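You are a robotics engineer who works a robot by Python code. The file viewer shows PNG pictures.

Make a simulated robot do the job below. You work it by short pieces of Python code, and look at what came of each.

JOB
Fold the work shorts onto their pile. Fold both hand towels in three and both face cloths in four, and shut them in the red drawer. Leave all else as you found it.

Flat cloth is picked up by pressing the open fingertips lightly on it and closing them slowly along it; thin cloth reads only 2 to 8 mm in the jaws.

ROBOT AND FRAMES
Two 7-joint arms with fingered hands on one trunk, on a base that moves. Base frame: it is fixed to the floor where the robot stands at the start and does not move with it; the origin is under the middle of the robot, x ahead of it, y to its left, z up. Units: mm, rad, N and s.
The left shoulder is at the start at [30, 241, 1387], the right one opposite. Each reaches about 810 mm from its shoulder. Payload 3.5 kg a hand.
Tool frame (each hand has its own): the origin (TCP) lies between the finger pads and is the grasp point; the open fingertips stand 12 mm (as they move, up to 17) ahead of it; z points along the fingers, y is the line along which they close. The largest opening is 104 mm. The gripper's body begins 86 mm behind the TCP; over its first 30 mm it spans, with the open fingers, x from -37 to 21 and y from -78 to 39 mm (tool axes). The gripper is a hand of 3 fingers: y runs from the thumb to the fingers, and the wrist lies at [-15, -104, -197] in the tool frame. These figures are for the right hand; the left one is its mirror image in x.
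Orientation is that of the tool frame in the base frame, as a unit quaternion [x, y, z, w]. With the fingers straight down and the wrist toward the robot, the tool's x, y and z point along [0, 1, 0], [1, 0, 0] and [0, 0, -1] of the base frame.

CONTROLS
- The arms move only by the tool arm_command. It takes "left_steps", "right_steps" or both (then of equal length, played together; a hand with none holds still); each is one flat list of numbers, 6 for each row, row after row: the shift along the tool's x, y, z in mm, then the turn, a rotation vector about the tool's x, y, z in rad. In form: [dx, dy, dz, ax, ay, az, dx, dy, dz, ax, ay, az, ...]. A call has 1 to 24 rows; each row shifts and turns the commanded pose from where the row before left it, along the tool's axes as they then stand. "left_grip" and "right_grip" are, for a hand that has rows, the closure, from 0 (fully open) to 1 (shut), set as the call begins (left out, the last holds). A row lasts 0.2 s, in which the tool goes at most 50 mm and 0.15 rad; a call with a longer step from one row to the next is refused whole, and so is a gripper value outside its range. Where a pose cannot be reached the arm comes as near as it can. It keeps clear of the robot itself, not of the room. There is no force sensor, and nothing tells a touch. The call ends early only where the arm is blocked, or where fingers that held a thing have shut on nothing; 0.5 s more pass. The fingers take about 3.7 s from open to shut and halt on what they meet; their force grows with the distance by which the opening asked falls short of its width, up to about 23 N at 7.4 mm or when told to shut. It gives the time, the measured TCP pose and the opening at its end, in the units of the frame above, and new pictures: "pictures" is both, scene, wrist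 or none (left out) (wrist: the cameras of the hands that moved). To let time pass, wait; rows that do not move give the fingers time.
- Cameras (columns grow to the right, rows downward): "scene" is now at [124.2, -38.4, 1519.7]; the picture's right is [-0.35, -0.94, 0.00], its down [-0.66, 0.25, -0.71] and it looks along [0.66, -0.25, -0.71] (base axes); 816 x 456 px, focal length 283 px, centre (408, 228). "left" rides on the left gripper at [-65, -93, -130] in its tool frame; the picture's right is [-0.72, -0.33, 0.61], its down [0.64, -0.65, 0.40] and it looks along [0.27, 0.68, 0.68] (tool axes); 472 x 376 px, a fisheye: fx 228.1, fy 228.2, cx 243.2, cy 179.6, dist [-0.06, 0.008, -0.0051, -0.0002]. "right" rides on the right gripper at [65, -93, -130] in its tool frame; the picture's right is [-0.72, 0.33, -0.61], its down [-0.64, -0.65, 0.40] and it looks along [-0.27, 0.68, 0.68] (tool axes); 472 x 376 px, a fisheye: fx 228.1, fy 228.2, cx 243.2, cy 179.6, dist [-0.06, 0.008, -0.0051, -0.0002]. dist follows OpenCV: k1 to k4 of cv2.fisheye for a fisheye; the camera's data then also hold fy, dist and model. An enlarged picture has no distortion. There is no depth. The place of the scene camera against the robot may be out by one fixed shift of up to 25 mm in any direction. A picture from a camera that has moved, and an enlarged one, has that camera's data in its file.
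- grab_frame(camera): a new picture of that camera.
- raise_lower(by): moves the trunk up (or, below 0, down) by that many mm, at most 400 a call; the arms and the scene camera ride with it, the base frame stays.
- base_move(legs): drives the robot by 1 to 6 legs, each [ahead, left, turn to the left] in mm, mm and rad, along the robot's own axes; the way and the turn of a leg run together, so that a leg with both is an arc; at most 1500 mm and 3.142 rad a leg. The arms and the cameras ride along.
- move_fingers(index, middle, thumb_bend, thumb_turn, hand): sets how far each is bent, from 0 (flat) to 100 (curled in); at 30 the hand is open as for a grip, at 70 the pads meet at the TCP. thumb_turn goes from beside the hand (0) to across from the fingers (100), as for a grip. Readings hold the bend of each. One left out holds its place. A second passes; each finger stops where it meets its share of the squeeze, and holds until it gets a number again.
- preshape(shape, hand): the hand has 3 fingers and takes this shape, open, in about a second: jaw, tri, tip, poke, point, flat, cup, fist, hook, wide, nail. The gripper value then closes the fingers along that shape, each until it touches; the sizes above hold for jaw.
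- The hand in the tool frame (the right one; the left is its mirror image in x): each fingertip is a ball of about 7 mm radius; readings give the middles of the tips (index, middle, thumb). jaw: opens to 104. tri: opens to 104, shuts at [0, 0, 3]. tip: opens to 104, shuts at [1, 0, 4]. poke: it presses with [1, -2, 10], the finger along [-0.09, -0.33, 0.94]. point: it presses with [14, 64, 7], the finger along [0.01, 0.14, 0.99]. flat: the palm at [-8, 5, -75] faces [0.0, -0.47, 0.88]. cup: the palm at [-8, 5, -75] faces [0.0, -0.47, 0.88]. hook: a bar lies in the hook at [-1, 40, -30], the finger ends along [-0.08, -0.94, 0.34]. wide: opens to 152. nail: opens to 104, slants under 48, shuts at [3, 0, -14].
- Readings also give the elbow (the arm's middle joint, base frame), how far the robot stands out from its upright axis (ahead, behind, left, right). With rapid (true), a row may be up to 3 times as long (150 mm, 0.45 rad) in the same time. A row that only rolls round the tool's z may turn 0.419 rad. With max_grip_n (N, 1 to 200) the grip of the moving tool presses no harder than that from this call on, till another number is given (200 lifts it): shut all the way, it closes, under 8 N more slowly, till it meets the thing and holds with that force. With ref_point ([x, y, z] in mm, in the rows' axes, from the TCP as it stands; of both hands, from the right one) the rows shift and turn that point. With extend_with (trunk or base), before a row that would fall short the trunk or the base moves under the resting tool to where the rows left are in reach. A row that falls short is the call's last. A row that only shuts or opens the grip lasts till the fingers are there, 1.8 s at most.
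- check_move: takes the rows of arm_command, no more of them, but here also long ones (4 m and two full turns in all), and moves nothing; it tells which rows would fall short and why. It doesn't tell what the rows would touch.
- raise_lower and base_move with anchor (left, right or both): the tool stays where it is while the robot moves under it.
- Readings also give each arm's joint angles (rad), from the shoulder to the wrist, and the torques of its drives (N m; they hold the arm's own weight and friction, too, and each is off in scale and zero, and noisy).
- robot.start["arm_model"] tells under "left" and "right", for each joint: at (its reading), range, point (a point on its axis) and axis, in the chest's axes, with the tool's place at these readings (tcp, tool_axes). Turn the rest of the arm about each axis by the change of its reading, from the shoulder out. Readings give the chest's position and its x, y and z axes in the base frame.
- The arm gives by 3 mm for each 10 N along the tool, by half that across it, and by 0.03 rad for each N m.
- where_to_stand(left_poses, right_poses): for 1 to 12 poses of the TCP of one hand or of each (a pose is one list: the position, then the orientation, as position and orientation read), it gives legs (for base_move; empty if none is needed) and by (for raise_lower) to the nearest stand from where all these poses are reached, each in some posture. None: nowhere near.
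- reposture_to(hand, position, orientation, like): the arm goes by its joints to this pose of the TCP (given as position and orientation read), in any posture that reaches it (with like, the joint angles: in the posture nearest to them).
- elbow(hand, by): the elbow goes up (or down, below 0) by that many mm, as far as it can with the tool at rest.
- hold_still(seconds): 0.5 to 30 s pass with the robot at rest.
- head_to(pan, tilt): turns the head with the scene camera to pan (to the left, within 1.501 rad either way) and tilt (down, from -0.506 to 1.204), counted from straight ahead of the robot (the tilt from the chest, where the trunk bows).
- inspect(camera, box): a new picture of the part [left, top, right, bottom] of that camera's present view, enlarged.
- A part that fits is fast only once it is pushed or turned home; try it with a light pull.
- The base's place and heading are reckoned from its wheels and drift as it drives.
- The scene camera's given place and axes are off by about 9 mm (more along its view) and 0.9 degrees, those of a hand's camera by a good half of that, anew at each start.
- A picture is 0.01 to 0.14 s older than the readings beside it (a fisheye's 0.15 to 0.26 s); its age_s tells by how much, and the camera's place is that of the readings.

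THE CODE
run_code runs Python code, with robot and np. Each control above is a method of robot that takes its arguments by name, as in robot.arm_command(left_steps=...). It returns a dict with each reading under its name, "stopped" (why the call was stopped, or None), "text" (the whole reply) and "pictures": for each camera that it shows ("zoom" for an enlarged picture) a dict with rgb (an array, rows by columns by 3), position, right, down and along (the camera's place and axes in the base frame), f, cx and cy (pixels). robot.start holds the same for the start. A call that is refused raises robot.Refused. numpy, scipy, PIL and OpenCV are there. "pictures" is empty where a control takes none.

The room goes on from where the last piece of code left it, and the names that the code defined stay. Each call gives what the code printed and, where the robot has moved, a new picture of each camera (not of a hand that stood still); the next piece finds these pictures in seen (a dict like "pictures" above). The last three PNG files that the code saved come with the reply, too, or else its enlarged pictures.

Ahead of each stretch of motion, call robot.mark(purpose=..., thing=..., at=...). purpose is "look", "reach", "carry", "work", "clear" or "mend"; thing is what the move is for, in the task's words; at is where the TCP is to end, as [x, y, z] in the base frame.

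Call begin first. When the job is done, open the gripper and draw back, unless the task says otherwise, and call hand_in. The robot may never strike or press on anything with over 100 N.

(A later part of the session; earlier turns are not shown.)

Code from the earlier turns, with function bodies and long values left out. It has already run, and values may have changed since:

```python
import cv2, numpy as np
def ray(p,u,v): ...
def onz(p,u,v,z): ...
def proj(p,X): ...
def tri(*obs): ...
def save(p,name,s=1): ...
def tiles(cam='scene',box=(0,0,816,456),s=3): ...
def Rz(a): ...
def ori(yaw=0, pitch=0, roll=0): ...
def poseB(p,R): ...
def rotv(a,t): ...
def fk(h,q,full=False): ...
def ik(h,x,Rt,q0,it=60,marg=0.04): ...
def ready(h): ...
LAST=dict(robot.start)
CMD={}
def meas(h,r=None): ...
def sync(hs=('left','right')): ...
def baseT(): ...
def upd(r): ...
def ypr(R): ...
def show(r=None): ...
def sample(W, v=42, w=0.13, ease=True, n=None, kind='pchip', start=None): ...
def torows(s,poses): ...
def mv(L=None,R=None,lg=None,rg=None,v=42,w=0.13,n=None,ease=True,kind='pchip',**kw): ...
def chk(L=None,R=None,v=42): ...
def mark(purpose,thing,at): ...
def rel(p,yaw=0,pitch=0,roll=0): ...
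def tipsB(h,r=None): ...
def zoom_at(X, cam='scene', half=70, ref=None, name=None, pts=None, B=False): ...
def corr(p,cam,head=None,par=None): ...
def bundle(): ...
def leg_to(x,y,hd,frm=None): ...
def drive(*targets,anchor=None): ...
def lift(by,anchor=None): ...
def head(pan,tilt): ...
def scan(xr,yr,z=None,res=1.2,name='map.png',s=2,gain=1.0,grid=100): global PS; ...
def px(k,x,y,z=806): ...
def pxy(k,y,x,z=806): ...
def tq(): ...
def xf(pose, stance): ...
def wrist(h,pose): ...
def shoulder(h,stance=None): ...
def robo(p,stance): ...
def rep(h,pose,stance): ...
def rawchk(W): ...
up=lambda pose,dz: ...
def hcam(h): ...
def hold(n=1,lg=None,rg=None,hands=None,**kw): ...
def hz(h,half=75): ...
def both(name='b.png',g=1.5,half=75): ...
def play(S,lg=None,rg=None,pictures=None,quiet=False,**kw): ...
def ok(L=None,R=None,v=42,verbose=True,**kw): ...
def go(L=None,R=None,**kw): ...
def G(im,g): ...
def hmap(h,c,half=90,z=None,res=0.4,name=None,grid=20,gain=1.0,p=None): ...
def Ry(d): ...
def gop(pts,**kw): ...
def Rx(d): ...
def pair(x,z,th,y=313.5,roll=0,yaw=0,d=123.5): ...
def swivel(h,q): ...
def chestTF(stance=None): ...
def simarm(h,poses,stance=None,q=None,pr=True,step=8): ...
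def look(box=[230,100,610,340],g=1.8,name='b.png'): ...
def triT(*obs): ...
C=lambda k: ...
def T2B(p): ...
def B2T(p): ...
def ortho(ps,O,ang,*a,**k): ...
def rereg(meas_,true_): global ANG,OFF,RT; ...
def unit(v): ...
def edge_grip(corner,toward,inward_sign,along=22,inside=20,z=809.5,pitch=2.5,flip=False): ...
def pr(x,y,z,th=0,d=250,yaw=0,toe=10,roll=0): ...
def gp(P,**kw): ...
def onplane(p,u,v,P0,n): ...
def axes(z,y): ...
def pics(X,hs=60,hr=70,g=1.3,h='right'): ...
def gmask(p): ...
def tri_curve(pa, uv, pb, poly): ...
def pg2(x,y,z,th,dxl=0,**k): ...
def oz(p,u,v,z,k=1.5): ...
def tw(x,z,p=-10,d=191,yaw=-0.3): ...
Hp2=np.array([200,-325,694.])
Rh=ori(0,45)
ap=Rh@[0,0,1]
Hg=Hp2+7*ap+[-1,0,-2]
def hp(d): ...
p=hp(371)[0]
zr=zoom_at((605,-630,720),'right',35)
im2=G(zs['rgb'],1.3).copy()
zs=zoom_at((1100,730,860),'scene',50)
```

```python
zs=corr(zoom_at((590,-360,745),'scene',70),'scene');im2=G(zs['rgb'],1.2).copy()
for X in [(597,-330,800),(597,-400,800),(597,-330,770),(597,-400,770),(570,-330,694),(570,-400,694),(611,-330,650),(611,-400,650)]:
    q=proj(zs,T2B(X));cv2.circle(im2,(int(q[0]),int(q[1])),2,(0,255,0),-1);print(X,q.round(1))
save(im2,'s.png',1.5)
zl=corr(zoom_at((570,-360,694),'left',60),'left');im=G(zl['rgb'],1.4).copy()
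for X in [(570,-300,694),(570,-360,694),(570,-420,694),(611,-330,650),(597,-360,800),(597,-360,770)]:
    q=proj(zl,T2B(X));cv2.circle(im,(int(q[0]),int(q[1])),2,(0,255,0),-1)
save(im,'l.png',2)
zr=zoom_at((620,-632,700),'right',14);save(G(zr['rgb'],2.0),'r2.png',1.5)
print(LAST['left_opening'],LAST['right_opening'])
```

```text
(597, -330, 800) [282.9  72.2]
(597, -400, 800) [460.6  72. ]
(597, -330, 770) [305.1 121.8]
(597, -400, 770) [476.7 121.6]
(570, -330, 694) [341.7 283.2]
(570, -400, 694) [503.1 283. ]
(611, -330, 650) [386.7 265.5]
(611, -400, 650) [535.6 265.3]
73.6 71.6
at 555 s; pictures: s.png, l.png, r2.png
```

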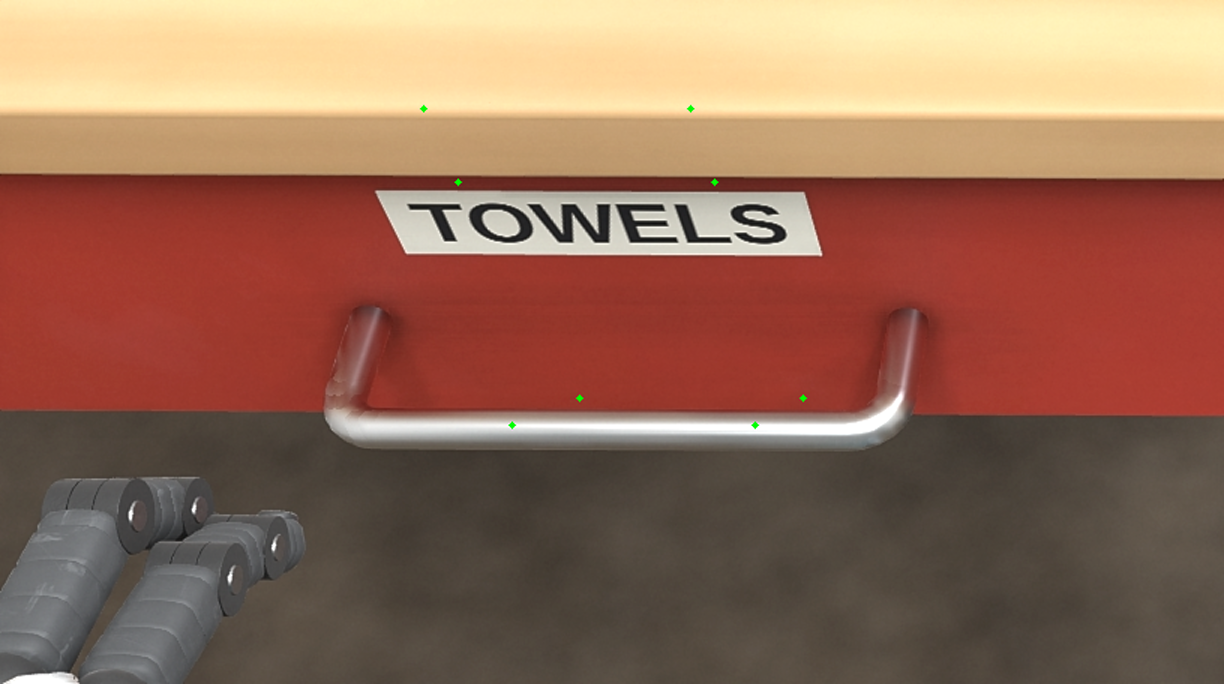

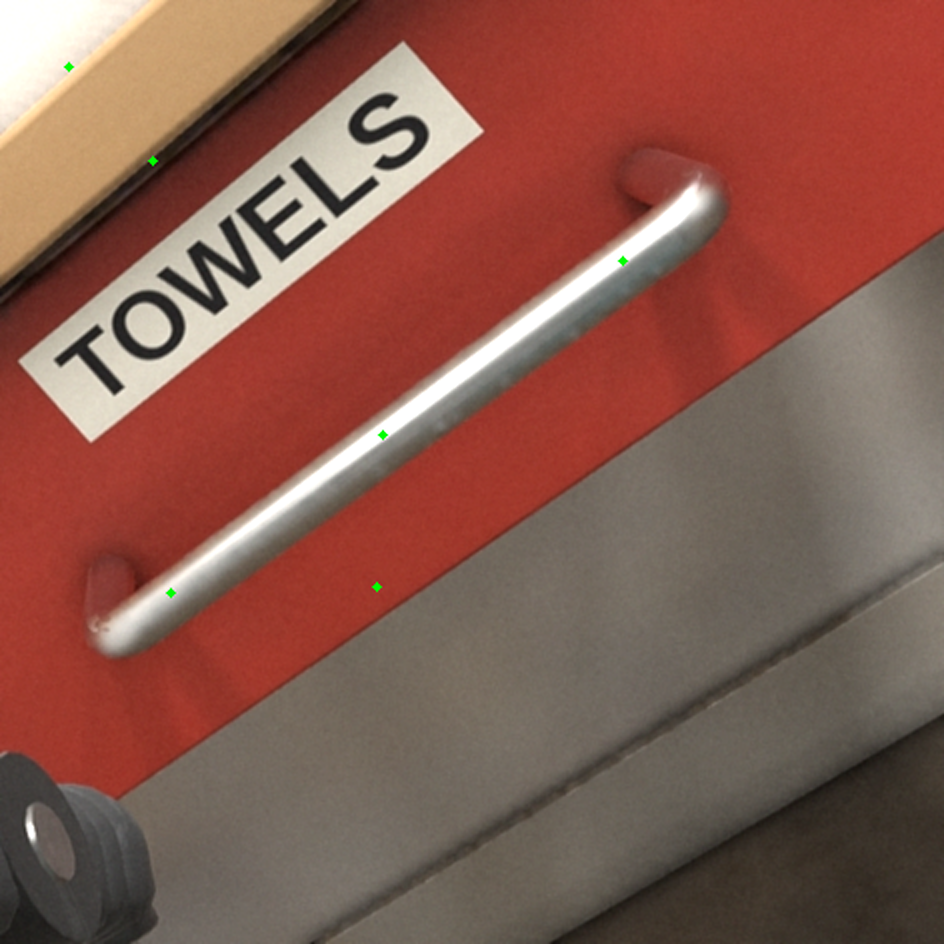

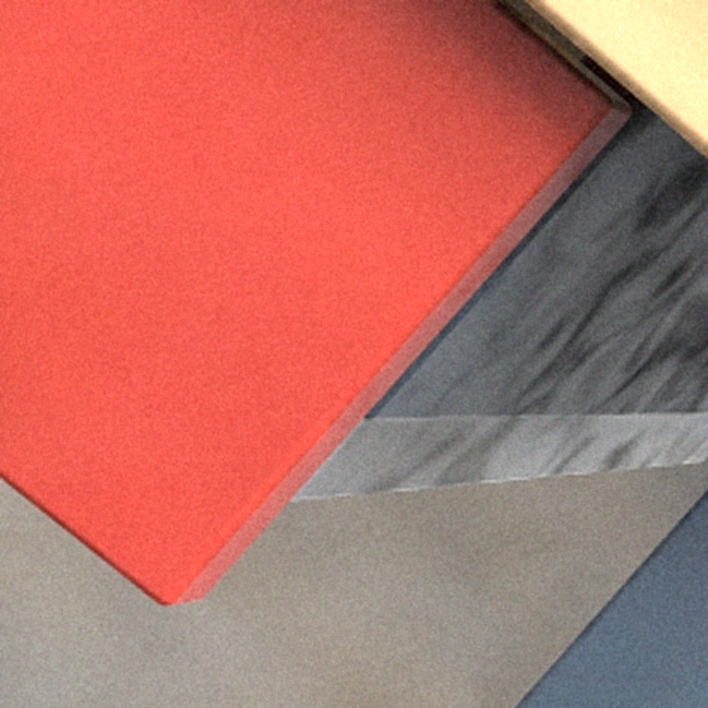

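Request:
hand_in()

```text
Handed in.
```

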